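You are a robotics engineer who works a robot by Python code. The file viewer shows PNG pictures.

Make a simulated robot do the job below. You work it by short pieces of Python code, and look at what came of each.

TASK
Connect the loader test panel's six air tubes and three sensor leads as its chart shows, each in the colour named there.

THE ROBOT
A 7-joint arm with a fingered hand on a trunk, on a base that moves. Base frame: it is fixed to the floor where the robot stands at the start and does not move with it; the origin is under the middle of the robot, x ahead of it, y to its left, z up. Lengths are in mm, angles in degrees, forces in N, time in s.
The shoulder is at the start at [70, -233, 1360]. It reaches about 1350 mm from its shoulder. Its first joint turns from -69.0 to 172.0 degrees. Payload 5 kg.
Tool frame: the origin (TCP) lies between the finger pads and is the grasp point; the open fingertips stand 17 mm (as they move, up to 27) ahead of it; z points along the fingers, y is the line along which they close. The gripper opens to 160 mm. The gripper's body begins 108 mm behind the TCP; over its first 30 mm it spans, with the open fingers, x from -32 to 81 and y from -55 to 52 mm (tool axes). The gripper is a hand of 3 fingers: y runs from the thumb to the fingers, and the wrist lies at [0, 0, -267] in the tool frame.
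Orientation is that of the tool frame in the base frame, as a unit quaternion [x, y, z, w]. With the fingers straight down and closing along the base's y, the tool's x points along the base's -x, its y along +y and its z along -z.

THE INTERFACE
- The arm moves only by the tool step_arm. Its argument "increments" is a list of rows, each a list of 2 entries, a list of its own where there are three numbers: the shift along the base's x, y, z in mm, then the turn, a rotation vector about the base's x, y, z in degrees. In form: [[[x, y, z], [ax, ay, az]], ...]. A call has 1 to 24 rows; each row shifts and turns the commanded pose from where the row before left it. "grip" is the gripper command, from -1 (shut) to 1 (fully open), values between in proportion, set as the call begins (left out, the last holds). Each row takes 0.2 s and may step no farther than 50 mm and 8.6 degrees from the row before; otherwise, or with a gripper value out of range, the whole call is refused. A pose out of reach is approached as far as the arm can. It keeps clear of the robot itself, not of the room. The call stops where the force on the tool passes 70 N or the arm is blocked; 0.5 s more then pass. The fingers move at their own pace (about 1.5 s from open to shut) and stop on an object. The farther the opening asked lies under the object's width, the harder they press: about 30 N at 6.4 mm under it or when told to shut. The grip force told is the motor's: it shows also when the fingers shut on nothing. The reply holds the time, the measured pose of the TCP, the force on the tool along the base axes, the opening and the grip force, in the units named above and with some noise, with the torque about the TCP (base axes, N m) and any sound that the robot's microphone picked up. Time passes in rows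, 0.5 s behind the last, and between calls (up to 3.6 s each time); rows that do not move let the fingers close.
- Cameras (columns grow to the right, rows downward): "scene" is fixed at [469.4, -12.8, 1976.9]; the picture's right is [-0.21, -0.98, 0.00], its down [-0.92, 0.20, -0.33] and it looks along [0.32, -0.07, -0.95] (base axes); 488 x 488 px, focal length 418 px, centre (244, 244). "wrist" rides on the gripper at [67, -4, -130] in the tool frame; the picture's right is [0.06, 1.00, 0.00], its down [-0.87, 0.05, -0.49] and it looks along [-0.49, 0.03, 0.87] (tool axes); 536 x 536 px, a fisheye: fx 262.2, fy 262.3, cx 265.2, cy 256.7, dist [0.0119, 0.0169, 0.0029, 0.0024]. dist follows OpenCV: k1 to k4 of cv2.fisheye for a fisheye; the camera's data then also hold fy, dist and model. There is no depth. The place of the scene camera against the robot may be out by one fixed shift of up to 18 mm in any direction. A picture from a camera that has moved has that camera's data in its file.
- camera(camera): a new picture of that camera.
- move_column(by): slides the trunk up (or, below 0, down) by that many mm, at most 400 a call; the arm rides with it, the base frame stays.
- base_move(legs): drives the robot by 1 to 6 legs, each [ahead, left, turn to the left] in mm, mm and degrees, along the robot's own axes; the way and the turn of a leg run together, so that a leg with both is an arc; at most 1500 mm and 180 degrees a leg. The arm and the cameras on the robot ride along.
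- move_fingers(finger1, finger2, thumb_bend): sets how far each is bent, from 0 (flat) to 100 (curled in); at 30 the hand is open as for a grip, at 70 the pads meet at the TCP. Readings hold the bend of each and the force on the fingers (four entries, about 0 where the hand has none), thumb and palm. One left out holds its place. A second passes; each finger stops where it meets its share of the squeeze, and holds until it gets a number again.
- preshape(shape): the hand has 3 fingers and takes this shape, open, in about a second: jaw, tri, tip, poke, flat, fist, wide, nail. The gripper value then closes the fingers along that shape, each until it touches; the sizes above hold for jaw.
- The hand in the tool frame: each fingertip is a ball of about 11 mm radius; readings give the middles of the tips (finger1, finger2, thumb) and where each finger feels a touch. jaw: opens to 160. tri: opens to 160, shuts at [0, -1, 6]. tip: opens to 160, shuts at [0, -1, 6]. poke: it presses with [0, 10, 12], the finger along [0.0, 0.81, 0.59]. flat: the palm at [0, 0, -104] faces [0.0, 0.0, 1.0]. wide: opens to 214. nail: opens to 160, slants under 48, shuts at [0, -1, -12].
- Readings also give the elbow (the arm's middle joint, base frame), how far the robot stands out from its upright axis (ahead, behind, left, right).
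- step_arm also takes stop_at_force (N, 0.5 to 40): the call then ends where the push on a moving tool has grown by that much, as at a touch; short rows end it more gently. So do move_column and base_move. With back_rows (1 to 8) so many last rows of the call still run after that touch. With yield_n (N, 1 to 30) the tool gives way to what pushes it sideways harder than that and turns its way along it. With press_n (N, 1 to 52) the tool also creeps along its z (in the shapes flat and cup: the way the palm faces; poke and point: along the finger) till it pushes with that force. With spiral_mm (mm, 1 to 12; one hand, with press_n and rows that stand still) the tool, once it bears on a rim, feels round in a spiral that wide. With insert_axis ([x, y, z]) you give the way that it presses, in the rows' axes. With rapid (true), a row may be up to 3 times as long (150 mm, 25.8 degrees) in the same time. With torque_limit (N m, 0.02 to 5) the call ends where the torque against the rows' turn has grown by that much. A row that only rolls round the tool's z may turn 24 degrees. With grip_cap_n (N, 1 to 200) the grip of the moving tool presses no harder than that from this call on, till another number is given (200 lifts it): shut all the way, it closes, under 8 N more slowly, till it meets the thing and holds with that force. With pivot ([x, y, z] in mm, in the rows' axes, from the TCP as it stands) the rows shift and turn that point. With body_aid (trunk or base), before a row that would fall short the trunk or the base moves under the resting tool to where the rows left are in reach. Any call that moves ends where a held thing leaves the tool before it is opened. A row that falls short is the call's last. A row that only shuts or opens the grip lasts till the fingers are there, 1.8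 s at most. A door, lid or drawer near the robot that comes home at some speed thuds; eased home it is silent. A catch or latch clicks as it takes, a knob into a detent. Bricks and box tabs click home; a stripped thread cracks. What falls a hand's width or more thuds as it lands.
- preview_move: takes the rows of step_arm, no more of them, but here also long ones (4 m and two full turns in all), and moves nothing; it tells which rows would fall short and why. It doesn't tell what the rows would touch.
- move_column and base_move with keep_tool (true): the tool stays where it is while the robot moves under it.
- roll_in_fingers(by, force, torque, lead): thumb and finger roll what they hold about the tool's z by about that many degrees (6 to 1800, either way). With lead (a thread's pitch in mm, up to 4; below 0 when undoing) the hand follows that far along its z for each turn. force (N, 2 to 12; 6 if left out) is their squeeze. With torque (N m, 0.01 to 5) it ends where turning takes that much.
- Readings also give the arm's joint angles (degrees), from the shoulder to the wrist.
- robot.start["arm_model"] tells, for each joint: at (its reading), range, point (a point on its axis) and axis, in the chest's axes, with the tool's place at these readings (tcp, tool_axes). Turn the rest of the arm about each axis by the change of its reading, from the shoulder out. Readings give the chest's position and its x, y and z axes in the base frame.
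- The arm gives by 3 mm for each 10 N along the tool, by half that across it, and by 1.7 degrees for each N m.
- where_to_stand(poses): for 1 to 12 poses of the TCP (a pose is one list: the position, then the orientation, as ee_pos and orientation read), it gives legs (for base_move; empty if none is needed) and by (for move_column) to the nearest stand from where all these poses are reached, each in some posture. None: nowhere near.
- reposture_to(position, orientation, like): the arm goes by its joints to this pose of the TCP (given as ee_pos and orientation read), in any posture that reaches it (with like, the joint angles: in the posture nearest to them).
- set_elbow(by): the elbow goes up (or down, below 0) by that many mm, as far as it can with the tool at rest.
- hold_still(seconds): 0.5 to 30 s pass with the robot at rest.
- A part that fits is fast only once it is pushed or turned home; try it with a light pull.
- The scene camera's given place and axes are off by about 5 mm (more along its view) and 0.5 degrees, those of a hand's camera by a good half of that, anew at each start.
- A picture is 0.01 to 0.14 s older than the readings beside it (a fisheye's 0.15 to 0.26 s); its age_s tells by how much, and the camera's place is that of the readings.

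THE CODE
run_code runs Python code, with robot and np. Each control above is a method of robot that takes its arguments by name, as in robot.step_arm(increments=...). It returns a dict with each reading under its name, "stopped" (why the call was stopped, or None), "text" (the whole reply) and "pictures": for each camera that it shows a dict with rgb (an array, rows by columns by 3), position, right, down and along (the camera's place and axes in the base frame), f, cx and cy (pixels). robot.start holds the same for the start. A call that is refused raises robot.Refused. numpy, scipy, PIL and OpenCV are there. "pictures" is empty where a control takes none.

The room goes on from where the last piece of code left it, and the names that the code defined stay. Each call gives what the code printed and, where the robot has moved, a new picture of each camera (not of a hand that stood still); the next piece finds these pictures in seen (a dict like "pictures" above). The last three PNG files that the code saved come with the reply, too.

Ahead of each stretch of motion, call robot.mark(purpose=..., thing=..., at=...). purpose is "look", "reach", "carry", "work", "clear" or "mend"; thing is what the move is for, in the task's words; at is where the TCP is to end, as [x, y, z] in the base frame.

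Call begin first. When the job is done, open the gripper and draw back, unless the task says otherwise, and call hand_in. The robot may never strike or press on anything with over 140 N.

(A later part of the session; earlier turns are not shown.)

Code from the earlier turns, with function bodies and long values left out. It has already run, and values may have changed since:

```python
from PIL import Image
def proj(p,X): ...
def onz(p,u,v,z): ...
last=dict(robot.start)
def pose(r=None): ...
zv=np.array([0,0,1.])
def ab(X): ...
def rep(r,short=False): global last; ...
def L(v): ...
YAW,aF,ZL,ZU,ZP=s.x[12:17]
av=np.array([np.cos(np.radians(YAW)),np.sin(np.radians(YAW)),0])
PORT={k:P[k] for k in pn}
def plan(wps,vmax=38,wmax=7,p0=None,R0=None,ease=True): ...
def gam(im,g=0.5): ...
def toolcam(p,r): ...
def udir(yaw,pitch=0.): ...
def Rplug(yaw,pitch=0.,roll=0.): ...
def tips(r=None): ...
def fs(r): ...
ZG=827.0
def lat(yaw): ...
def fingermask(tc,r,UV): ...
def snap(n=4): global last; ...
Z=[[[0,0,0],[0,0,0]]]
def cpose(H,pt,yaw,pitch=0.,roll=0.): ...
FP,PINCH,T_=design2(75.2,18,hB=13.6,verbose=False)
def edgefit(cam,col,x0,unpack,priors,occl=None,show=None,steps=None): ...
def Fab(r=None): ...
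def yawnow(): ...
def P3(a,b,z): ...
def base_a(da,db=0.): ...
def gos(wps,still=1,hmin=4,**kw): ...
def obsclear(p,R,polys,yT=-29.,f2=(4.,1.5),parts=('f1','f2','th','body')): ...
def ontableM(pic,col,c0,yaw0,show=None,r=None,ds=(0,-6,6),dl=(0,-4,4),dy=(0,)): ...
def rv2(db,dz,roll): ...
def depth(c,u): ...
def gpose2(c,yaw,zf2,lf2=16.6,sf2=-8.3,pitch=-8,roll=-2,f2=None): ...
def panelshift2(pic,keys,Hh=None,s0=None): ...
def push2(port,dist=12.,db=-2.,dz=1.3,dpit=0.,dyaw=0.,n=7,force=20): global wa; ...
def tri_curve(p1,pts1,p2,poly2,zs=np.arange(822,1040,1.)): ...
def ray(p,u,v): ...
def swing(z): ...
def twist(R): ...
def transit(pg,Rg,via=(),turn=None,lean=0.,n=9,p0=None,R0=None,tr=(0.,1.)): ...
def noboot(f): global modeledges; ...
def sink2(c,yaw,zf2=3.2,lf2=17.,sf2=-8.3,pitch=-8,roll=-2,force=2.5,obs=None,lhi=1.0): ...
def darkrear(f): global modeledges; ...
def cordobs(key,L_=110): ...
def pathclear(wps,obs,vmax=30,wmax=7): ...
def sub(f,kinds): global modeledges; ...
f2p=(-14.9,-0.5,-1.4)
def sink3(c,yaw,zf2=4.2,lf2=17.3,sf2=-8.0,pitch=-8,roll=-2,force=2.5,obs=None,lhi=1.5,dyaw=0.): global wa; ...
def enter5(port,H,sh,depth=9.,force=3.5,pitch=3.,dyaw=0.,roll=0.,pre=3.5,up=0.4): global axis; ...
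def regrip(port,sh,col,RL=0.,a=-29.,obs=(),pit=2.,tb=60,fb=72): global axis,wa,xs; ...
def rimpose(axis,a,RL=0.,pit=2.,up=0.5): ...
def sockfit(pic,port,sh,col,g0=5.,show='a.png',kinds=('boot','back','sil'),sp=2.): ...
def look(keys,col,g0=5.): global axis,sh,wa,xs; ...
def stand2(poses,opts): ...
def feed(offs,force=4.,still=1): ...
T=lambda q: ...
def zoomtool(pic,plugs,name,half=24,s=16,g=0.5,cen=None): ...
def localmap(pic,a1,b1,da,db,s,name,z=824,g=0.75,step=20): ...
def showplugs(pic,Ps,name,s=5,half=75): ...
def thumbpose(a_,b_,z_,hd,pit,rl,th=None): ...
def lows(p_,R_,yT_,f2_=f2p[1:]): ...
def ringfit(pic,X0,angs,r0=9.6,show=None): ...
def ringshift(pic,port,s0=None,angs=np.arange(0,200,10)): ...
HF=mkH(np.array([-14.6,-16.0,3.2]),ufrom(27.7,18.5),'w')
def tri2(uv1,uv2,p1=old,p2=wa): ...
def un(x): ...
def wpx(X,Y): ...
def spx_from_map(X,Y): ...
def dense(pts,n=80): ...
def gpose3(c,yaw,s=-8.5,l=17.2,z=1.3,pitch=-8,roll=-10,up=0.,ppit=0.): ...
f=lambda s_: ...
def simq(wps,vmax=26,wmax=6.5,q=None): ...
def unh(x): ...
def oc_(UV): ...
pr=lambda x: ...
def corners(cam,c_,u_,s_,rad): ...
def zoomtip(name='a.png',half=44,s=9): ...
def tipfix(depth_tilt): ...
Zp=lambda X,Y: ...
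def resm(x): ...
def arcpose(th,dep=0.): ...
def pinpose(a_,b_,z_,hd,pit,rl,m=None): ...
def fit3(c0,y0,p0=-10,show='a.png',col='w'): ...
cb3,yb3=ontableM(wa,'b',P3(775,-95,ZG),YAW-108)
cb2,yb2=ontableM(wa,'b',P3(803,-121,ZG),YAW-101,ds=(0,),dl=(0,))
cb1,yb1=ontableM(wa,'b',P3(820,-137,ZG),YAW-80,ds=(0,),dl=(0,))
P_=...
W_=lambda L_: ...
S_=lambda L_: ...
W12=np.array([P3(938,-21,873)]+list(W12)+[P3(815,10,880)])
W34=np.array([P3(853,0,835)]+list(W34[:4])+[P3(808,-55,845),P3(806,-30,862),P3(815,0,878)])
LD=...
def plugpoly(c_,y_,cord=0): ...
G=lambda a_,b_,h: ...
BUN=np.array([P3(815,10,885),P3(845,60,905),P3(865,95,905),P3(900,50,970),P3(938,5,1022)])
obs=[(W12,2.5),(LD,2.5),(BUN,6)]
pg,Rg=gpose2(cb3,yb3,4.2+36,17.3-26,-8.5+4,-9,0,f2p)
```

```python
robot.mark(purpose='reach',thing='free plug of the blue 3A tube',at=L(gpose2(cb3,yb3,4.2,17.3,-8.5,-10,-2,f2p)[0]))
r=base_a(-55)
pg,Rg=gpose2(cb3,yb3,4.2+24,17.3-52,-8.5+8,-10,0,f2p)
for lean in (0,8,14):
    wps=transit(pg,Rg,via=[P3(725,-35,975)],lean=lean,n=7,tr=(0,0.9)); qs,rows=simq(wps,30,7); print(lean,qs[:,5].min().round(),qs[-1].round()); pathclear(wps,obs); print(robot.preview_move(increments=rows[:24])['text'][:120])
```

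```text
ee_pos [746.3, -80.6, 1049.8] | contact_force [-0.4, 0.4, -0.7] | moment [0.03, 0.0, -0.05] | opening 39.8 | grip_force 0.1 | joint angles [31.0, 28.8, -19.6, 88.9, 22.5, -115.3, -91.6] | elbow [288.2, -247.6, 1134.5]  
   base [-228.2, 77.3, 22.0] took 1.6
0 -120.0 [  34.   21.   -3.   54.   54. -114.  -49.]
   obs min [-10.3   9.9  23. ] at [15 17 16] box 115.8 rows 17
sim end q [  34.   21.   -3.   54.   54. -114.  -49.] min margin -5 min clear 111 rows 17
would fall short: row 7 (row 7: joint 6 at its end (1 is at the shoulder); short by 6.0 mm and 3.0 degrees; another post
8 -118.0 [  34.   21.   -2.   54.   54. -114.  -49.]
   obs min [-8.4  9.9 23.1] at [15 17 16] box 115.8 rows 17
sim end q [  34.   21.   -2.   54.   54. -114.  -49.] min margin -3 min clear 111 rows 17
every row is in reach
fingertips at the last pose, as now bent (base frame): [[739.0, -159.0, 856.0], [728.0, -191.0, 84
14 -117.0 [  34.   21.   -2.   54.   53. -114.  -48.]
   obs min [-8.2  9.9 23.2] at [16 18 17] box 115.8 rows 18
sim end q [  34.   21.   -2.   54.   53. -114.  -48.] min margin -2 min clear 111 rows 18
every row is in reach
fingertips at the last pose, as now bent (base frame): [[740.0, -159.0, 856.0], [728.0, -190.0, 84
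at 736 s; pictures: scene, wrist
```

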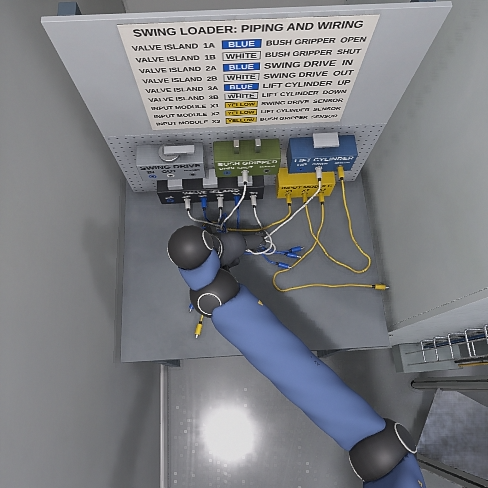

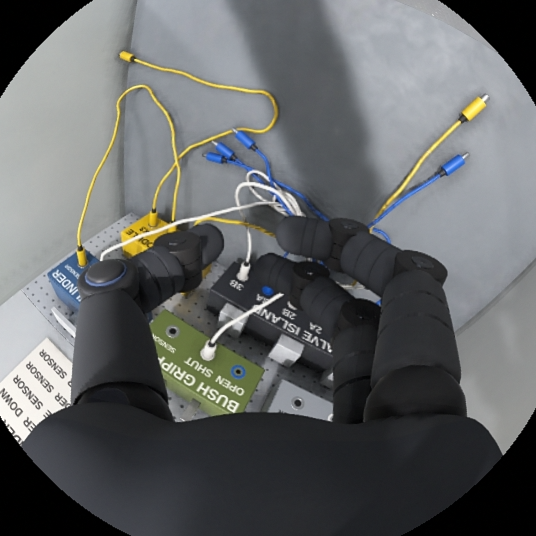

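```python
pg,Rg=gpose2(cb3,yb3,4.2+24,17.3-50,-8.5+14,-10,0,f2p)
wps=transit(pg,Rg,via=[P3(718,-55,965)],lean=11,n=7,tr=(0,0.9)); pathclear(wps,obs)
r=gos(wps,still=0,vmax=30); r=rep(robot.move_fingers(thumb_bend=58.5,finger2=75.3)); fs(r); Fab(r)
wa=snap(6); cb3,yb3=ontableM(wa,'b',cb3,yb3,'a.png',last,ds=(0,-4,4),dl=(0,-4,4))
Image.fromarray(gam(wa['rgb'])).resize((1072,1072),Image.LANCZOS).save('b.png')
```

```text
obs min [-11.2  11.4  30.7] at [16 17 16] box 115.7 rows 17
sim end q [  34.   21.   -2.   54.   53. -114.  -49.] min margin -3 min clear 111 rows 17
sim end q [  34.   21.   -2.   54.   53. -114.  -49.] min margin -3 min clear 111 rows 17
   hand clear start 193 min 116 end 116
ee_pos [722.1, -183.9, 853.2] | contact_force [-0.6, -0.3, -1.1] | moment [0.02, -0.04, -0.02] | opening 39.6 | grip_force 0.0 | joint angles [31.1, 19.7, 5.0, 59.7, 36.0, -112.6, -34.3] | elbow [278.4, -179.1, 1109.9]  
     ["joints allow a turn about the tool's z of: [220.0, -210.0]"]
ee_pos [722.6, -183.9, 852.9] | contact_force [-0.6, 0.0, 0.1] | moment [-0.01, 0.0, 0.0] | opening 41.6 | grip_force 0.1 | joint angles [31.1, 19.6, 5.0, 59.7, 36.0, -112.4, -34.4] | elbow [278.4, -179.1, 1109.9]  
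     ['mean force: [-0.29, -0.25, 0.01]']
   tips [[14.5, 15.7, -8.8], [-15.1, 0.7, -1.0], [0.0, -36.2, 4.9]] [72.0, 75.0, 58.0] ff [0.0, 0.0, 0.0, 0.0, 0.1, 0.0] dist 40.3
   F mean a,b,z [-0.3 -0.3  0. ] now [-0.6 -0.1  0.1]
ontableM a,b 775.7 -95.1 heading -119.7 pitch 1.5 {'boot': 6, 'front': 0, 'back': 2, 'sil': 2} rms 0.25
at 741 s; pictures: scene, wrist, a.png, b.png
```

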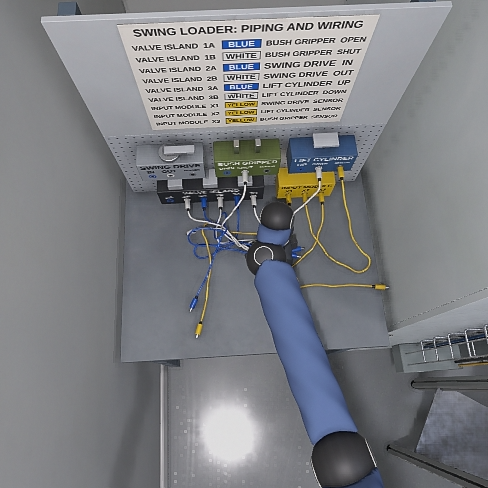

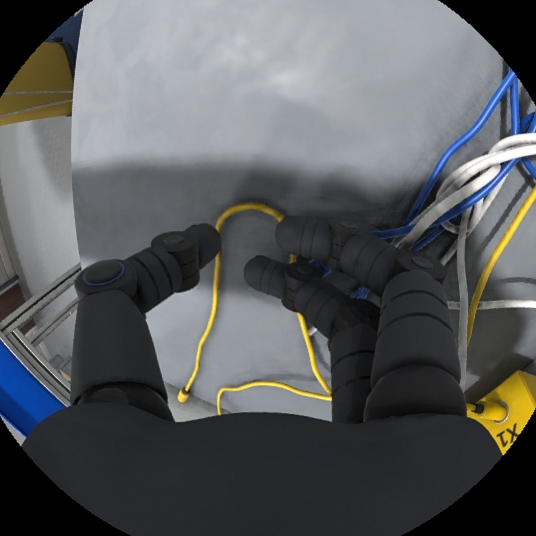

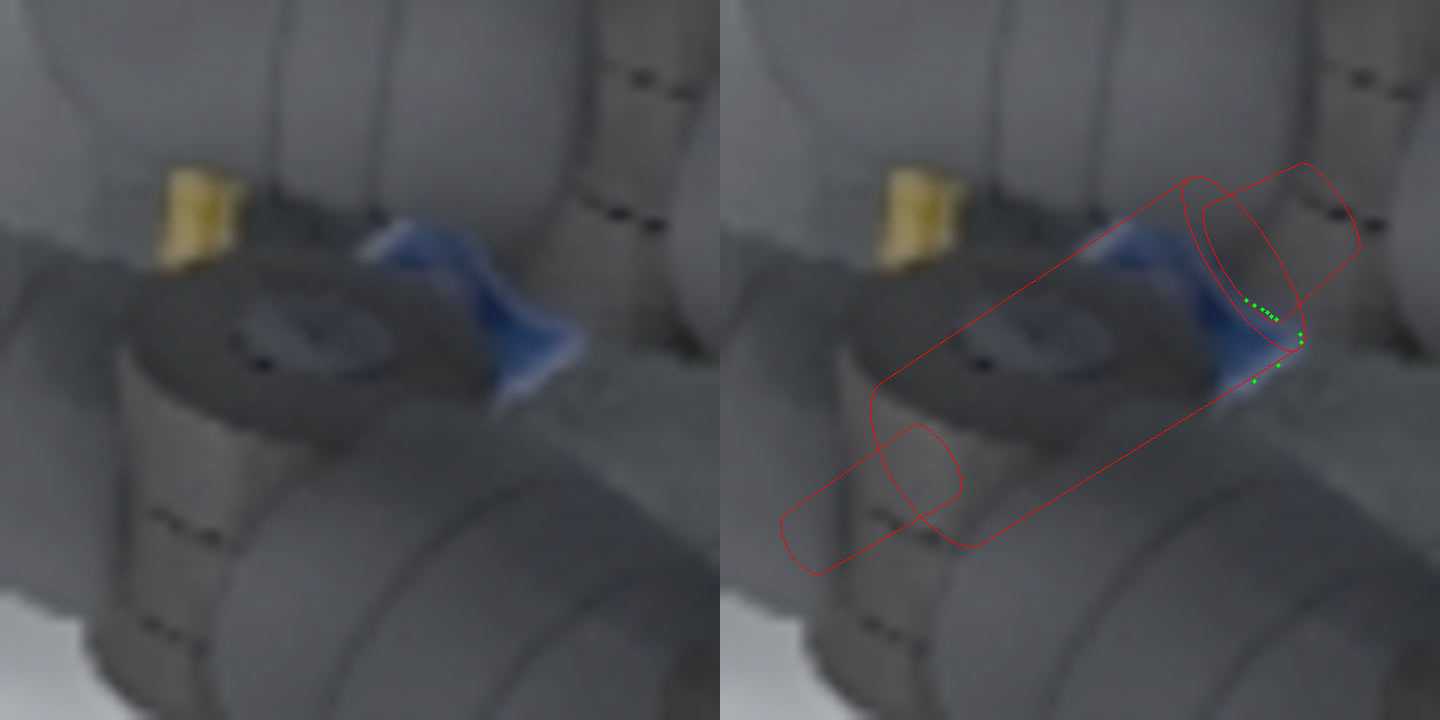

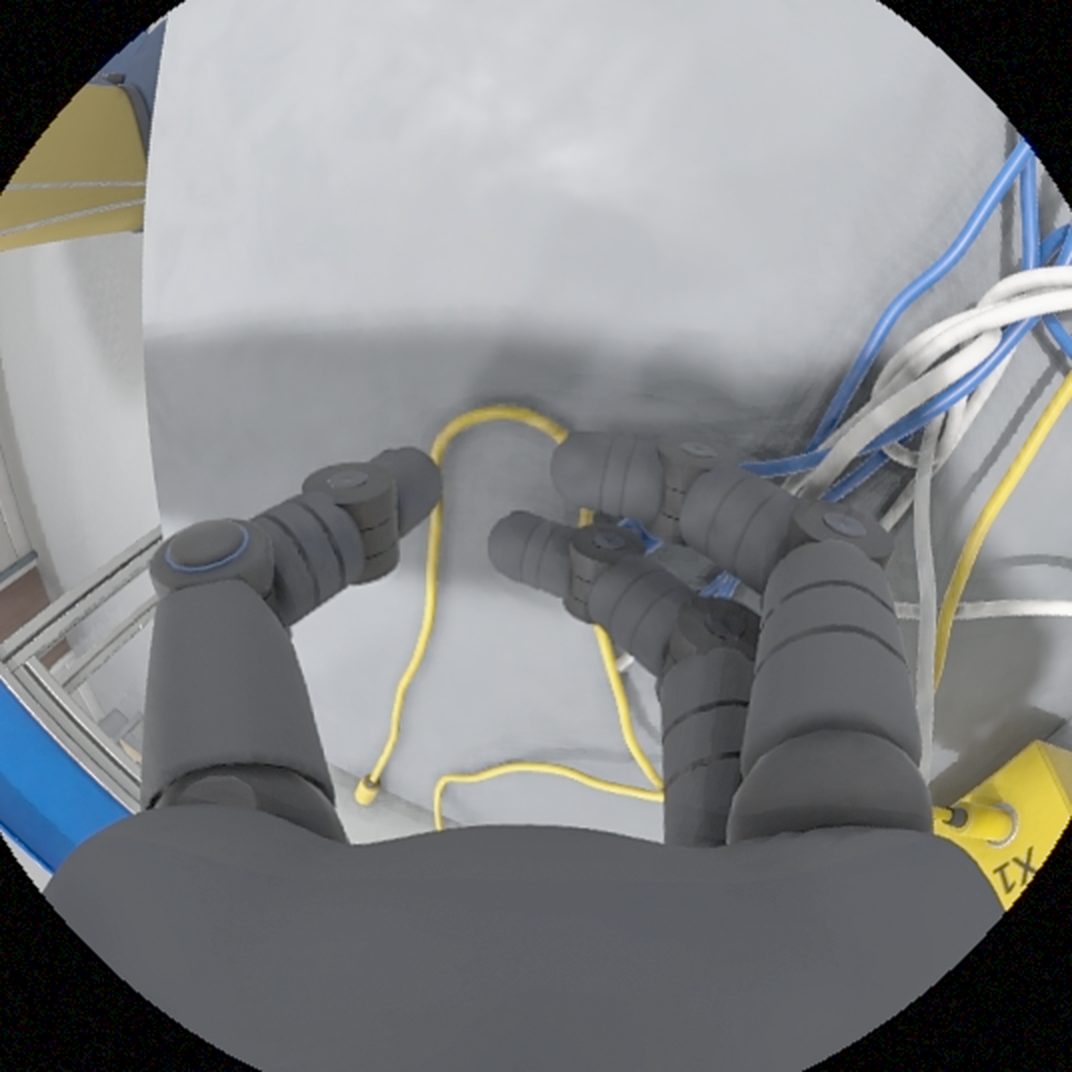

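```python
cb3,yb3=P3(774.2,-94.3,ZG),YAW-108
wps=[gpose2(cb3,yb3,4.2+21,17.3-14,-8.5+12,-10,-2,f2p),gpose2(cb3,yb3,4.2+17,17.3+1,-8.5+5,-10,-3,f2p)]
r=gos(wps,still=2,vmax=10,stop_at_force=4); fs(r); Fab(r)
wa=snap(6); c53,y5,p5=fit3(cb3,yb3,-6,col='b')
Image.fromarray(gam(wa['rgb'])).resize((1072,1072),Image.LANCZOS).save('b.png')
```

```text
sim end q [  41.   20.    9.   42.   32. -105.  -36.] min margin 4 min clear 47 rows 7
   hand clear start 111 min 52 end 52
ee_pos [767.4, -194.4, 846.0] | contact_force [-0.3, -0.4, 0.6] | moment [0.01, -0.02, 0.0] | opening 41.4 | grip_force 0.1 | joint angles [39.7, 19.5, 8.2, 44.6, 31.8, -106.8, -35.4] | elbow [333.5, -156.0, 1162.1]  
     ['mean force: [-0.49, -0.41, 0.01]', "joints allow a turn about the tool's z of: [240.0, -230.0]"]
   tips [[14.5, 15.7, -8.8], [-15.1, 0.7, -1.0], [0.0, -36.2, 4.9]] [72.0, 75.0, 58.0] ff [0.0, 0.1, 0.1, 0.0, 0.0, 0.1] dist 40.3
   F mean a,b,z [-0.4 -0.5  0. ] now [-0.2 -0.4  0.6]
   fit a,b 773.7 -90.6 heading -94.2 pitch -21.8 {'boot': 8, 'front': 17, 'back': 2, 'sil': 17} rms 0.74 f2 [-3.3 19.  13. ] th [ -8.1 -20.8  16.9] yaw off -13.6
at 744 s; pictures: scene, wrist, a.png, b.png
```

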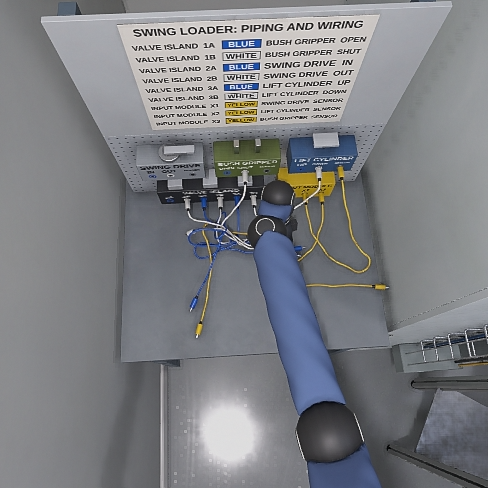

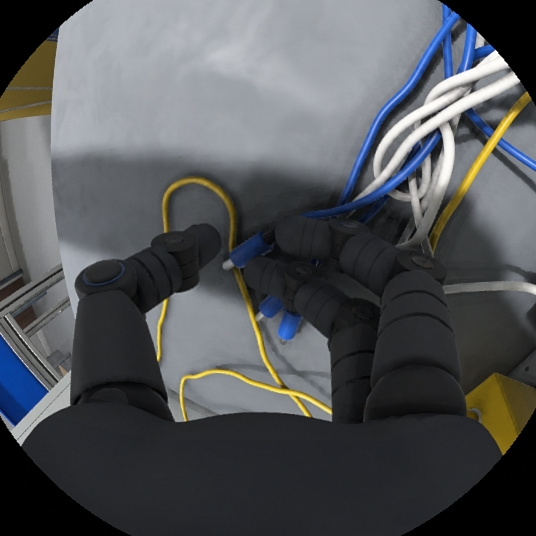

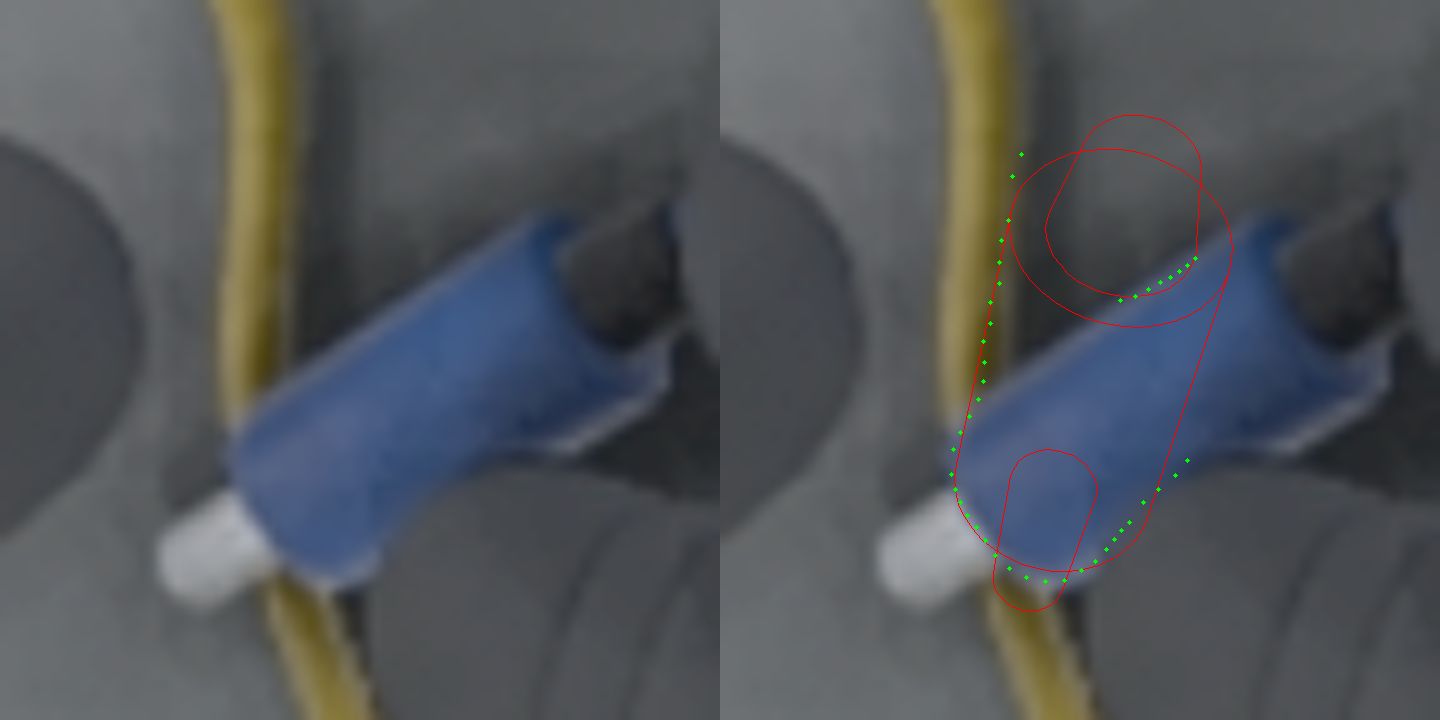

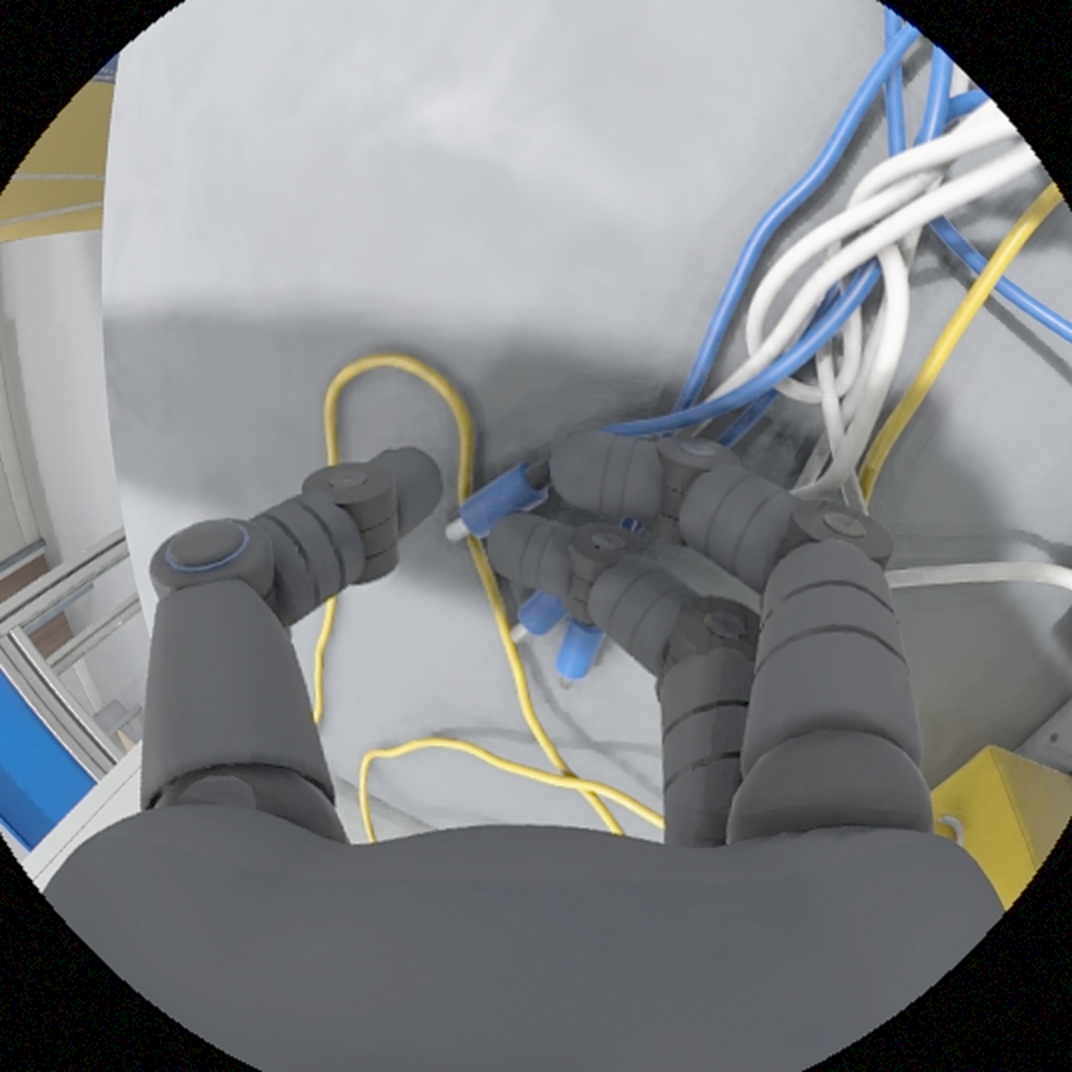

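```python
tc=toolcam(wa,last); oc=lambda UV:fingermask(tc,last,UV)
def free3(pix,hd,z0=830,p0=0,col='b',show='a.png',sz=4,sp=10):
    tc=toolcam(wa,last); X_=onz(wa,*pix,z0); un_=lambda x:(np.array(x[:3]),udir(x[3],x[4]))
    x,cnt,rms,sd=edgefit(wa,col,np.r_[X_,YAW+hd,p0],un_,lambda x:[(x[2]-z0)/sz,(x[3]-YAW-hd)/30,(x[4]-p0)/sp],lambda UV:fingermask(tc,last,UV),show)
    F_=Rplug(x[3],x[4]); T_=tips(); print('   fit a,b,z %.1f %.1f %.1f heading %.1f pitch %.1f'%(*ab(x[:3]),x[2],x[3]-YAW,x[4]),cnt,'rms %.2f'%rms,'sd',sd.round(1),'f2',(F_.T@(T_[1]-x[:3])).round(1),'th',(F_.T@(T_[2]-x[:3])).round(1),'yaw off %.1f'%(yawnow()-1-x[3])); return np.array(x[:3]),x[3],x[4]
c53,y5,p5=free3((250,250),-130,831,-5)
localmap(wa,860,0,150,180,6,'c.png',z=824,g=0.8)
```

```text
fit a,b,z 777.7 -95.6 824.2 heading -123.6 pitch 1.3 {'boot': 13, 'front': 17, 'back': 1, 'sil': 16} rms 0.29 sd [0.9 1.5 2.5 0.5 2.2] f2 [-9.2 11.3 21.7] th [  7.8 -24.8  26.8] yaw off 15.8
at 744 s; pictures: a.png, c.png
```

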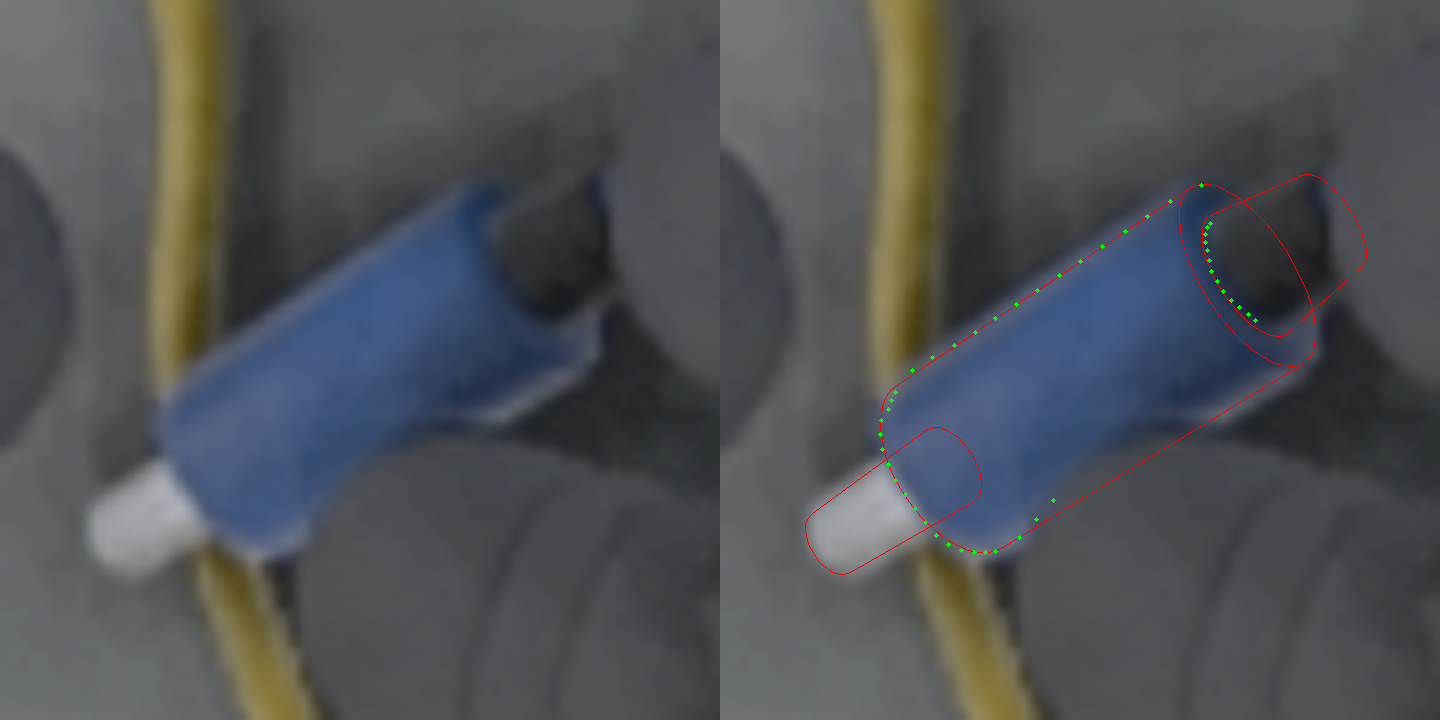

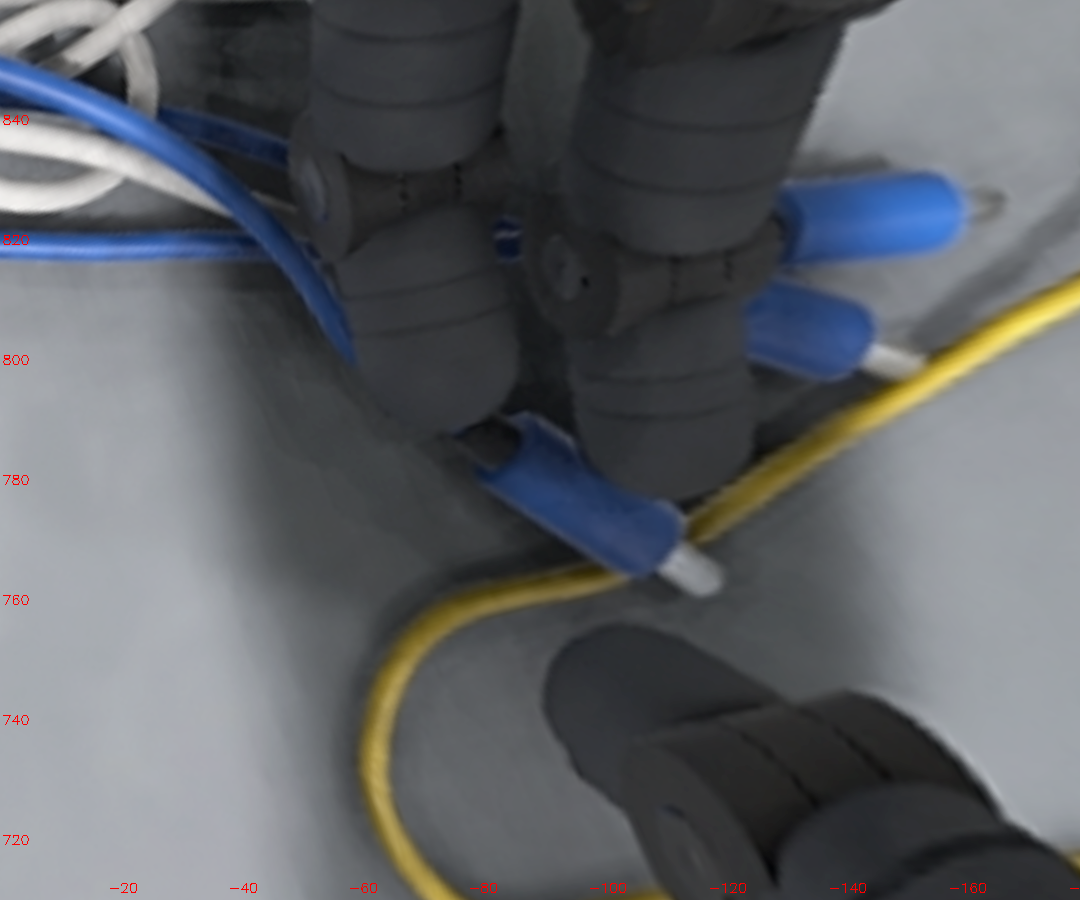

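```python
c53,y5,p5=free3((250,250),-124,828,-1,sz=0.3,sp=2,show=None); cb3=np.r_[c53[:2],ZG]; yb3=y5
kw=dict(pitch=-10,roll=-3,f2=f2p)
wps=[gpose2(cb3,yb3+4,17,18.2,-6,**kw),gpose2(cb3,yb3+2,8,17.6,-8,**kw),gpose2(cb3,yb3+2,4.4,16.9,-8.3,**kw)]
print(lows(*wps[-1],-36),lows(*wps[-1],-24))
rows,X,Q=plan(wps,vmax=4.8,wmax=5,ease=False); print(len(rows),robot.preview_move(increments=rows)['text'][:40])
r=rep(robot.step_arm(increments=rows+Z*2,stop_at_force=4)); fs(r); Fab(r)
wa=snap(4); p,R=pose(); c53,y5,p5=free3(proj(wa,cb3),-124,828,-1,sz=0.5,sp=3)
```

```text
fit a,b,z 778.6 -93.2 827.9 heading -123.2 pitch -1.5 {'boot': 13, 'front': 17, 'back': 0, 'sil': 15} rms 0.28 sd [0.1 0.2 0.3 0.4 0.6] f2 [-7.5 11.9 17.6] th [  9.  -24.4  23.5] yaw off 15.4
{'f1': 4.2, 'f2': 1.4, 'th': 5.0} {'f1': 4.2, 'f2': 1.4, 'th': 1.4}
5 every row is in reach
fingertips at the 
ee_pos [777.1, -198.3, 841.2] | contact_force [-2.0, -0.7, 8.0] | moment [-0.05, 0.08, 0.05] | opening 41.4 | grip_force 2.5 | joint angles [42.8, 19.3, 11.2, 38.8, 35.7, -104.2, -28.8] | elbow [353.6, -149.2, 1180.0] | STOP stopped in row 5: the force on the tool changed by as much as was asked; the commanded pose now lies on the row's line, as far along as the tool got
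     ['touch: [-, [-9.1, -5.3, 9.7], -]', "joints allow a turn about the tool's z of: [220.0, -230.0]", "stopped in row 5: the force on the tool changed by as much as was asked; the commanded pose now lies on the row's line, as far along as the tool got"]
   tips [[14.4, 15.6, -9.6], [-14.9, -0.3, -0.7], [0.0, -36.2, 4.9]] [72.0, 75.0, 58.0] ff [0.0, 6.6, 0.0, 0.1, 0.1, 0.0] dist 39.3
   F mean a,b,z [-1.9 -1.   8. ] now [-1.9 -1.   8. ]
   fit a,b,z 781.5 -95.6 827.7 heading -134.3 pitch -1.0 {'boot': 11, 'front': 17, 'back': 0, 'sil': 19} rms 0.23 sd [0.3 0.3 0.6 0.4 0.7] f2 [-11.1  13.3  11.8] th [  4.  -22.6  17.5] yaw off 13.9
at 748 s; pictures: scene, wrist, a.png
```

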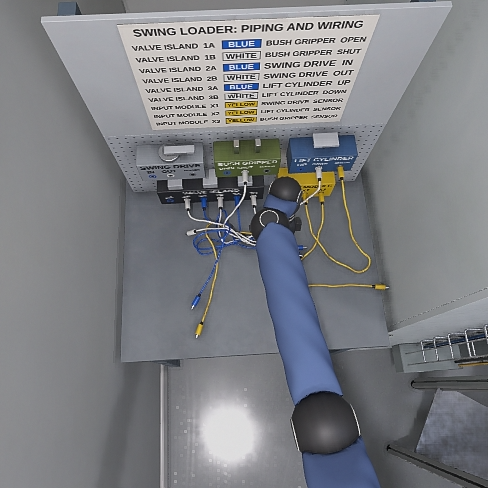

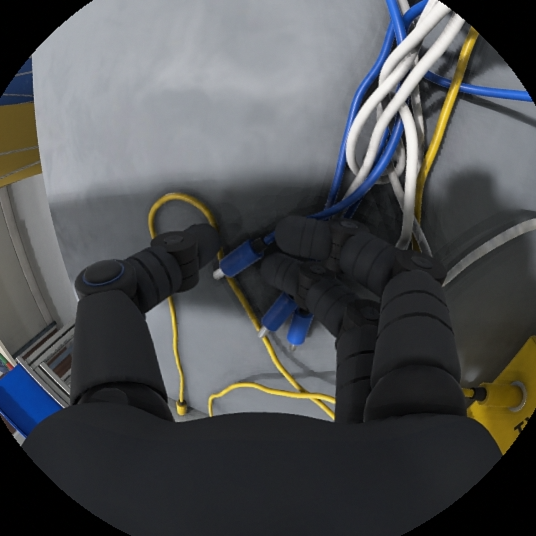

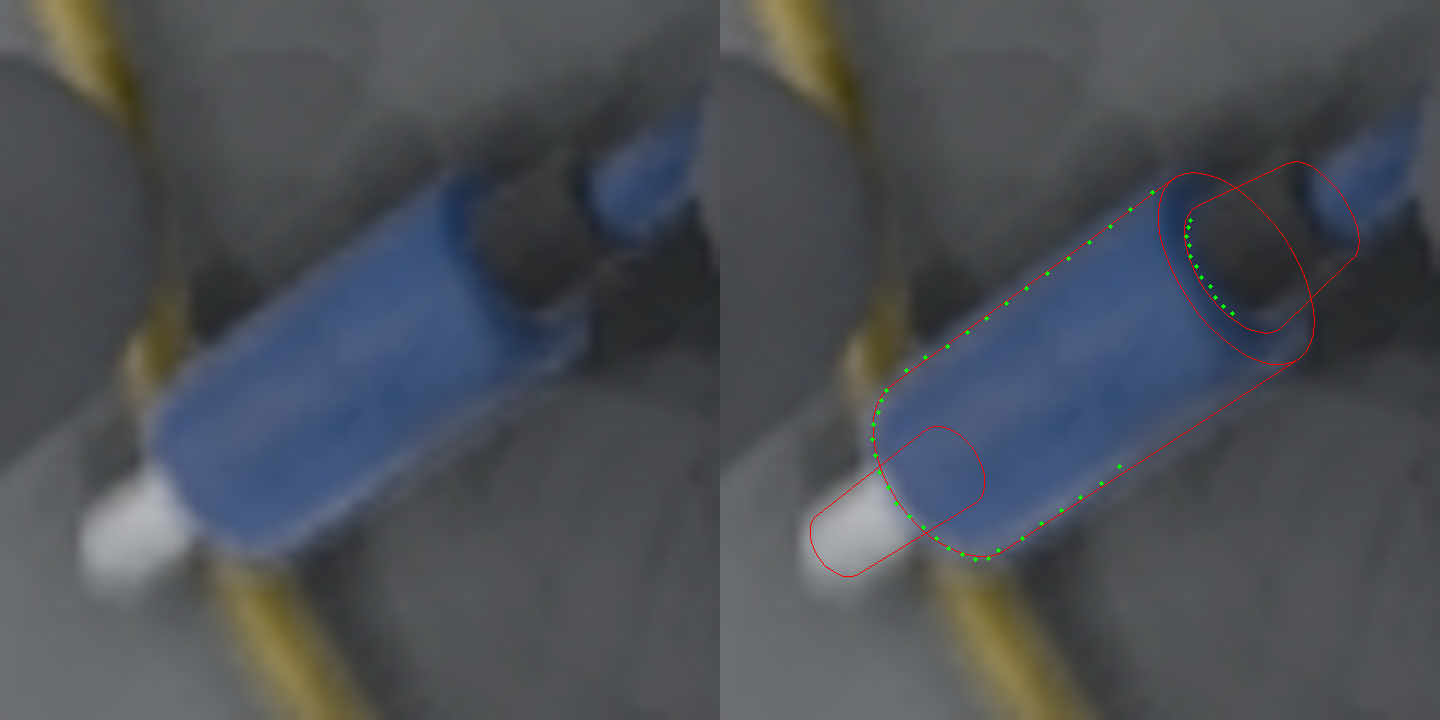

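```python
d=zv*4+udir(y5)*3
r=rep(robot.step_arm(increments=[[L(zv*3),[0,0,0]],[L(udir(y5)*6+zv*1.5+lat(y5)*1),[0,0,0]],[L(udir(y5)*6+lat(y5)*2),[0,0,0]]]+Z*2)); fs(r); Fab(r)
wa=snap(5); c53,y5,p5=free3(proj(wa,c53),y5-YAW,828,-1,sz=0.5,sp=3)
localmap(wa,860,-20,140,160,7,'c.png',z=826,g=0.7)
```

```text
ee_pos [769.6, -207.8, 843.7] | contact_force [0.4, -0.1, 0.0] | moment [0.01, 0.03, 0.0] | opening 41.4 | grip_force 0.0 | joint angles [41.0, 19.8, 11.3, 41.5, 36.3, -105.9, -29.3] | elbow [343.4, -157.7, 1170.5]  
     ['mean force: [-0.27, 0.24, 0.19]', "joints allow a turn about the tool's z of: [230.0, -230.0]"]
   tips [[14.4, 15.6, -9.6], [-14.9, 0.1, -1.5], [0.0, -36.2, 4.9]] [72.0, 75.0, 58.0] ff [0.0, 0.0, 0.1, 0.0, 0.0, 0.0] dist 39.8
   F mean a,b,z [-0.3  0.2  0.2] now [ 0.4 -0.   0. ]
   fit a,b,z 779.5 -99.5 825.3 heading -131.9 pitch 1.2 {'boot': 17, 'front': 17, 'back': 2, 'sil': 24} rms 0.20 sd [0.6 0.7 1.3 0.3 1.2] f2 [-2.7 15.5 18. ] th [ 11.1 -21.4  22.6] yaw off 11.0
at 749 s; pictures: scene, wrist, a.png, c.png
```

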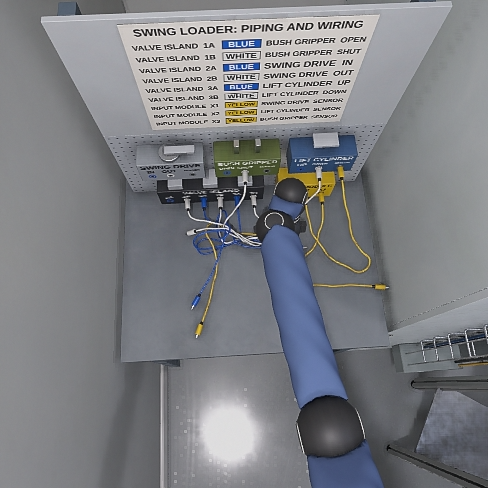

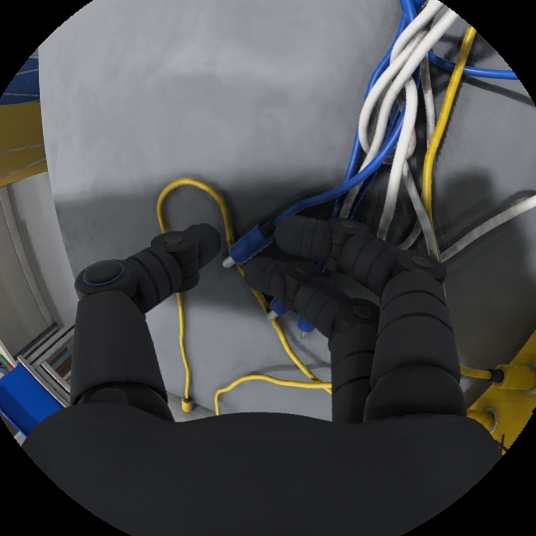

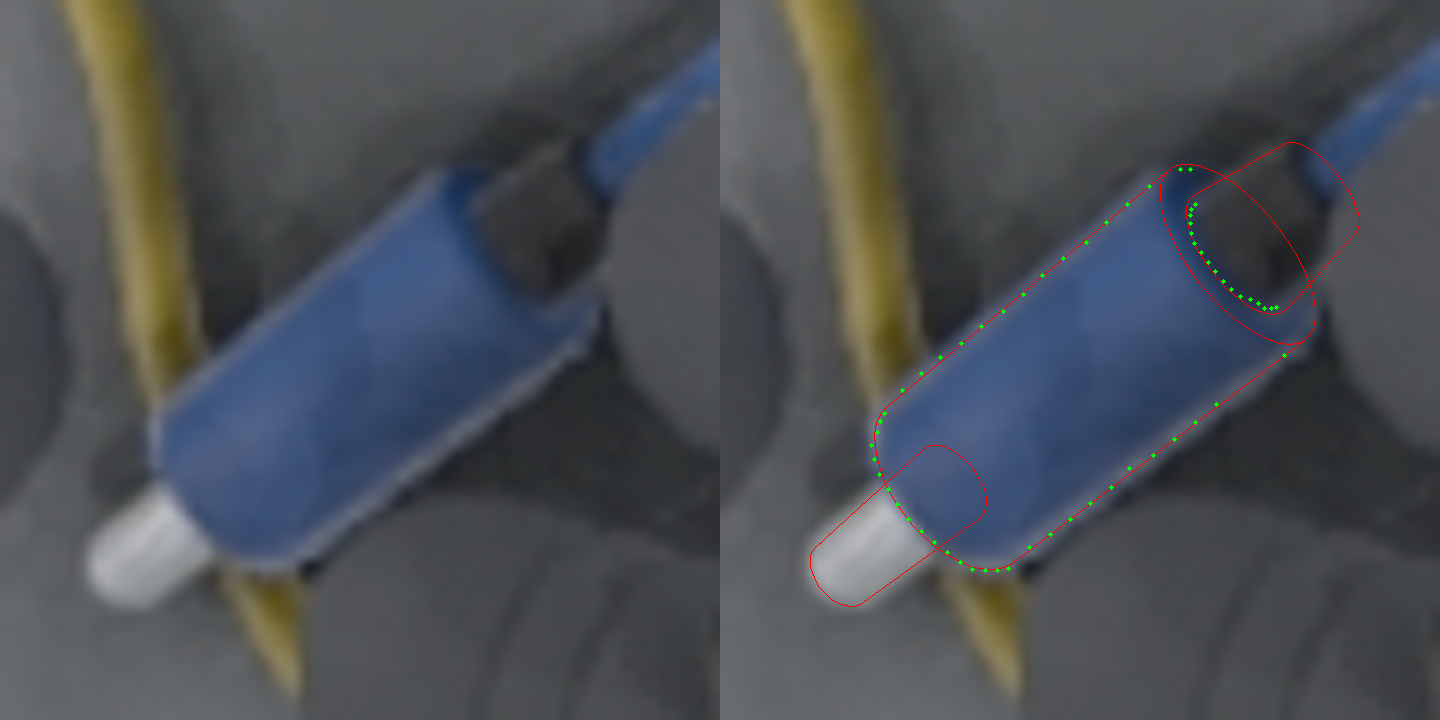

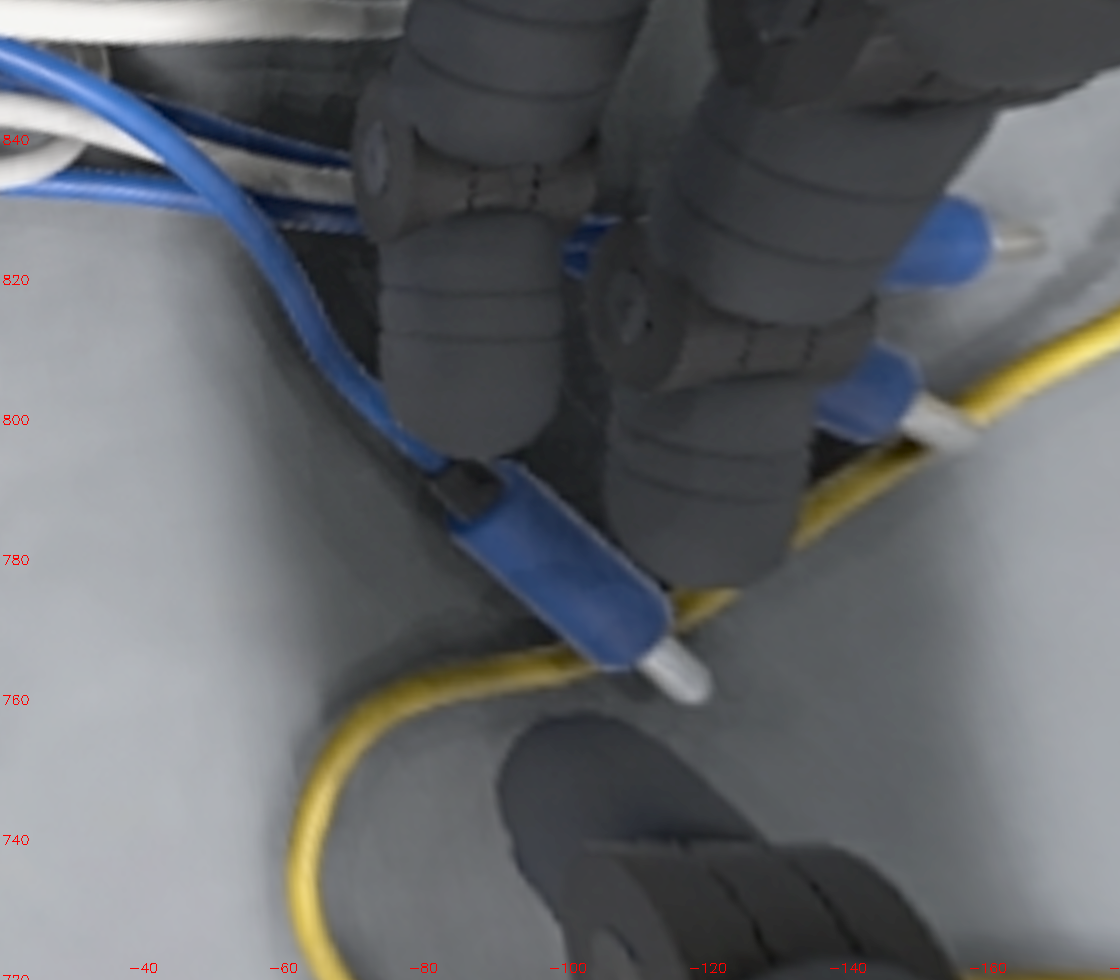

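```python
c53,y5,p5=free3(proj(wa,c53),y5-YAW,827.3,0,sz=0.05,sp=2,show=None); cb3=np.r_[c53[:2],ZG]; yb3=y5
def gposeH(c,yaw,hyaw,z,l,s,pitch=-10,roll=-3):
    R=Rplug(hyaw+1,pitch,roll)@FP.T; return np.r_[c[:2],ZG]+udir(yaw)*s+lat(yaw)*l+zv*z-R@np.array(f2p),R
hy=YAW-122.5
wps=[gposeH(cb3,yb3,hy,15,19.5,-5),gposeH(cb3,yb3,hy,8,19.5,-7),gposeH(cb3,yb3,hy,4.4,18,-9)]
rows,X,Q=plan(wps,vmax=4,wmax=3,ease=False)
r=rep(robot.step_arm(increments=rows+Z*2,stop_at_force=4)); fs(r); Fab(r)
wa=snap(4); c53,y5,p5=free3(proj(wa,cb3),yb3-YAW,827.3,0,sz=0.05,sp=3)
```

```text
fit a,b,z 780.2 -98.4 827.3 heading -131.7 pitch -0.4 {'boot': 17, 'front': 17, 'back': 1, 'sil': 24} rms 0.23 sd [0.1 0.1 0.1 0.3 0.5] f2 [-1.8 15.7 15.9] th [ 11.8 -21.3  20.9] yaw off 10.9
ee_pos [777.5, -204.9, 833.4] | contact_force [0.2, -0.2, 2.2] | moment [-0.04, -0.07, -0.04] | opening 40.9 | grip_force 0.3 | joint angles [43.1, 19.3, 13.0, 37.4, 35.9, -102.9, -27.9] | elbow [357.8, -147.1, 1184.4] | STOP stopped in row 7: the force on the tool changed by as much as was asked; the commanded pose now lies on the row's line, as far along as the tool got
     ['mean force: [-0.75, -1.26, 3.89]', 'touch: [-, [-18.8, 17.7, 0.6], -]', "joints allow a turn about the tool's z of: [220.0, -230.0]", "stopped in row 7: the force on the tool changed by as much as was asked; the commanded pose now lies on the row's line, as far along as the tool got"]
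   tips [[14.4, 15.6, -9.6], [-14.9, 0.1, -1.5], [0.0, -36.2, 4.9]] [72.0, 75.0, 58.0] ff [0.0, 0.6, 0.1, 0.1, 0.0, 0.0] dist 39.8
   F mean a,b,z [-0.6 -1.4  3.9] now [ 0.2 -0.2  2.2]
   fit a,b,z 782.7 -97.6 827.3 heading -130.3 pitch 1.8 {'boot': 15, 'front': 17, 'back': 1, 'sil': 24} rms 0.17 sd [0.1 0.1 0.1 0.3 0.5] f2 [-7.3 17.2  7.3] th [  4.5 -20.6  11.8] yaw off 7.6
at 752 s; pictures: scene, wrist, a.png
```

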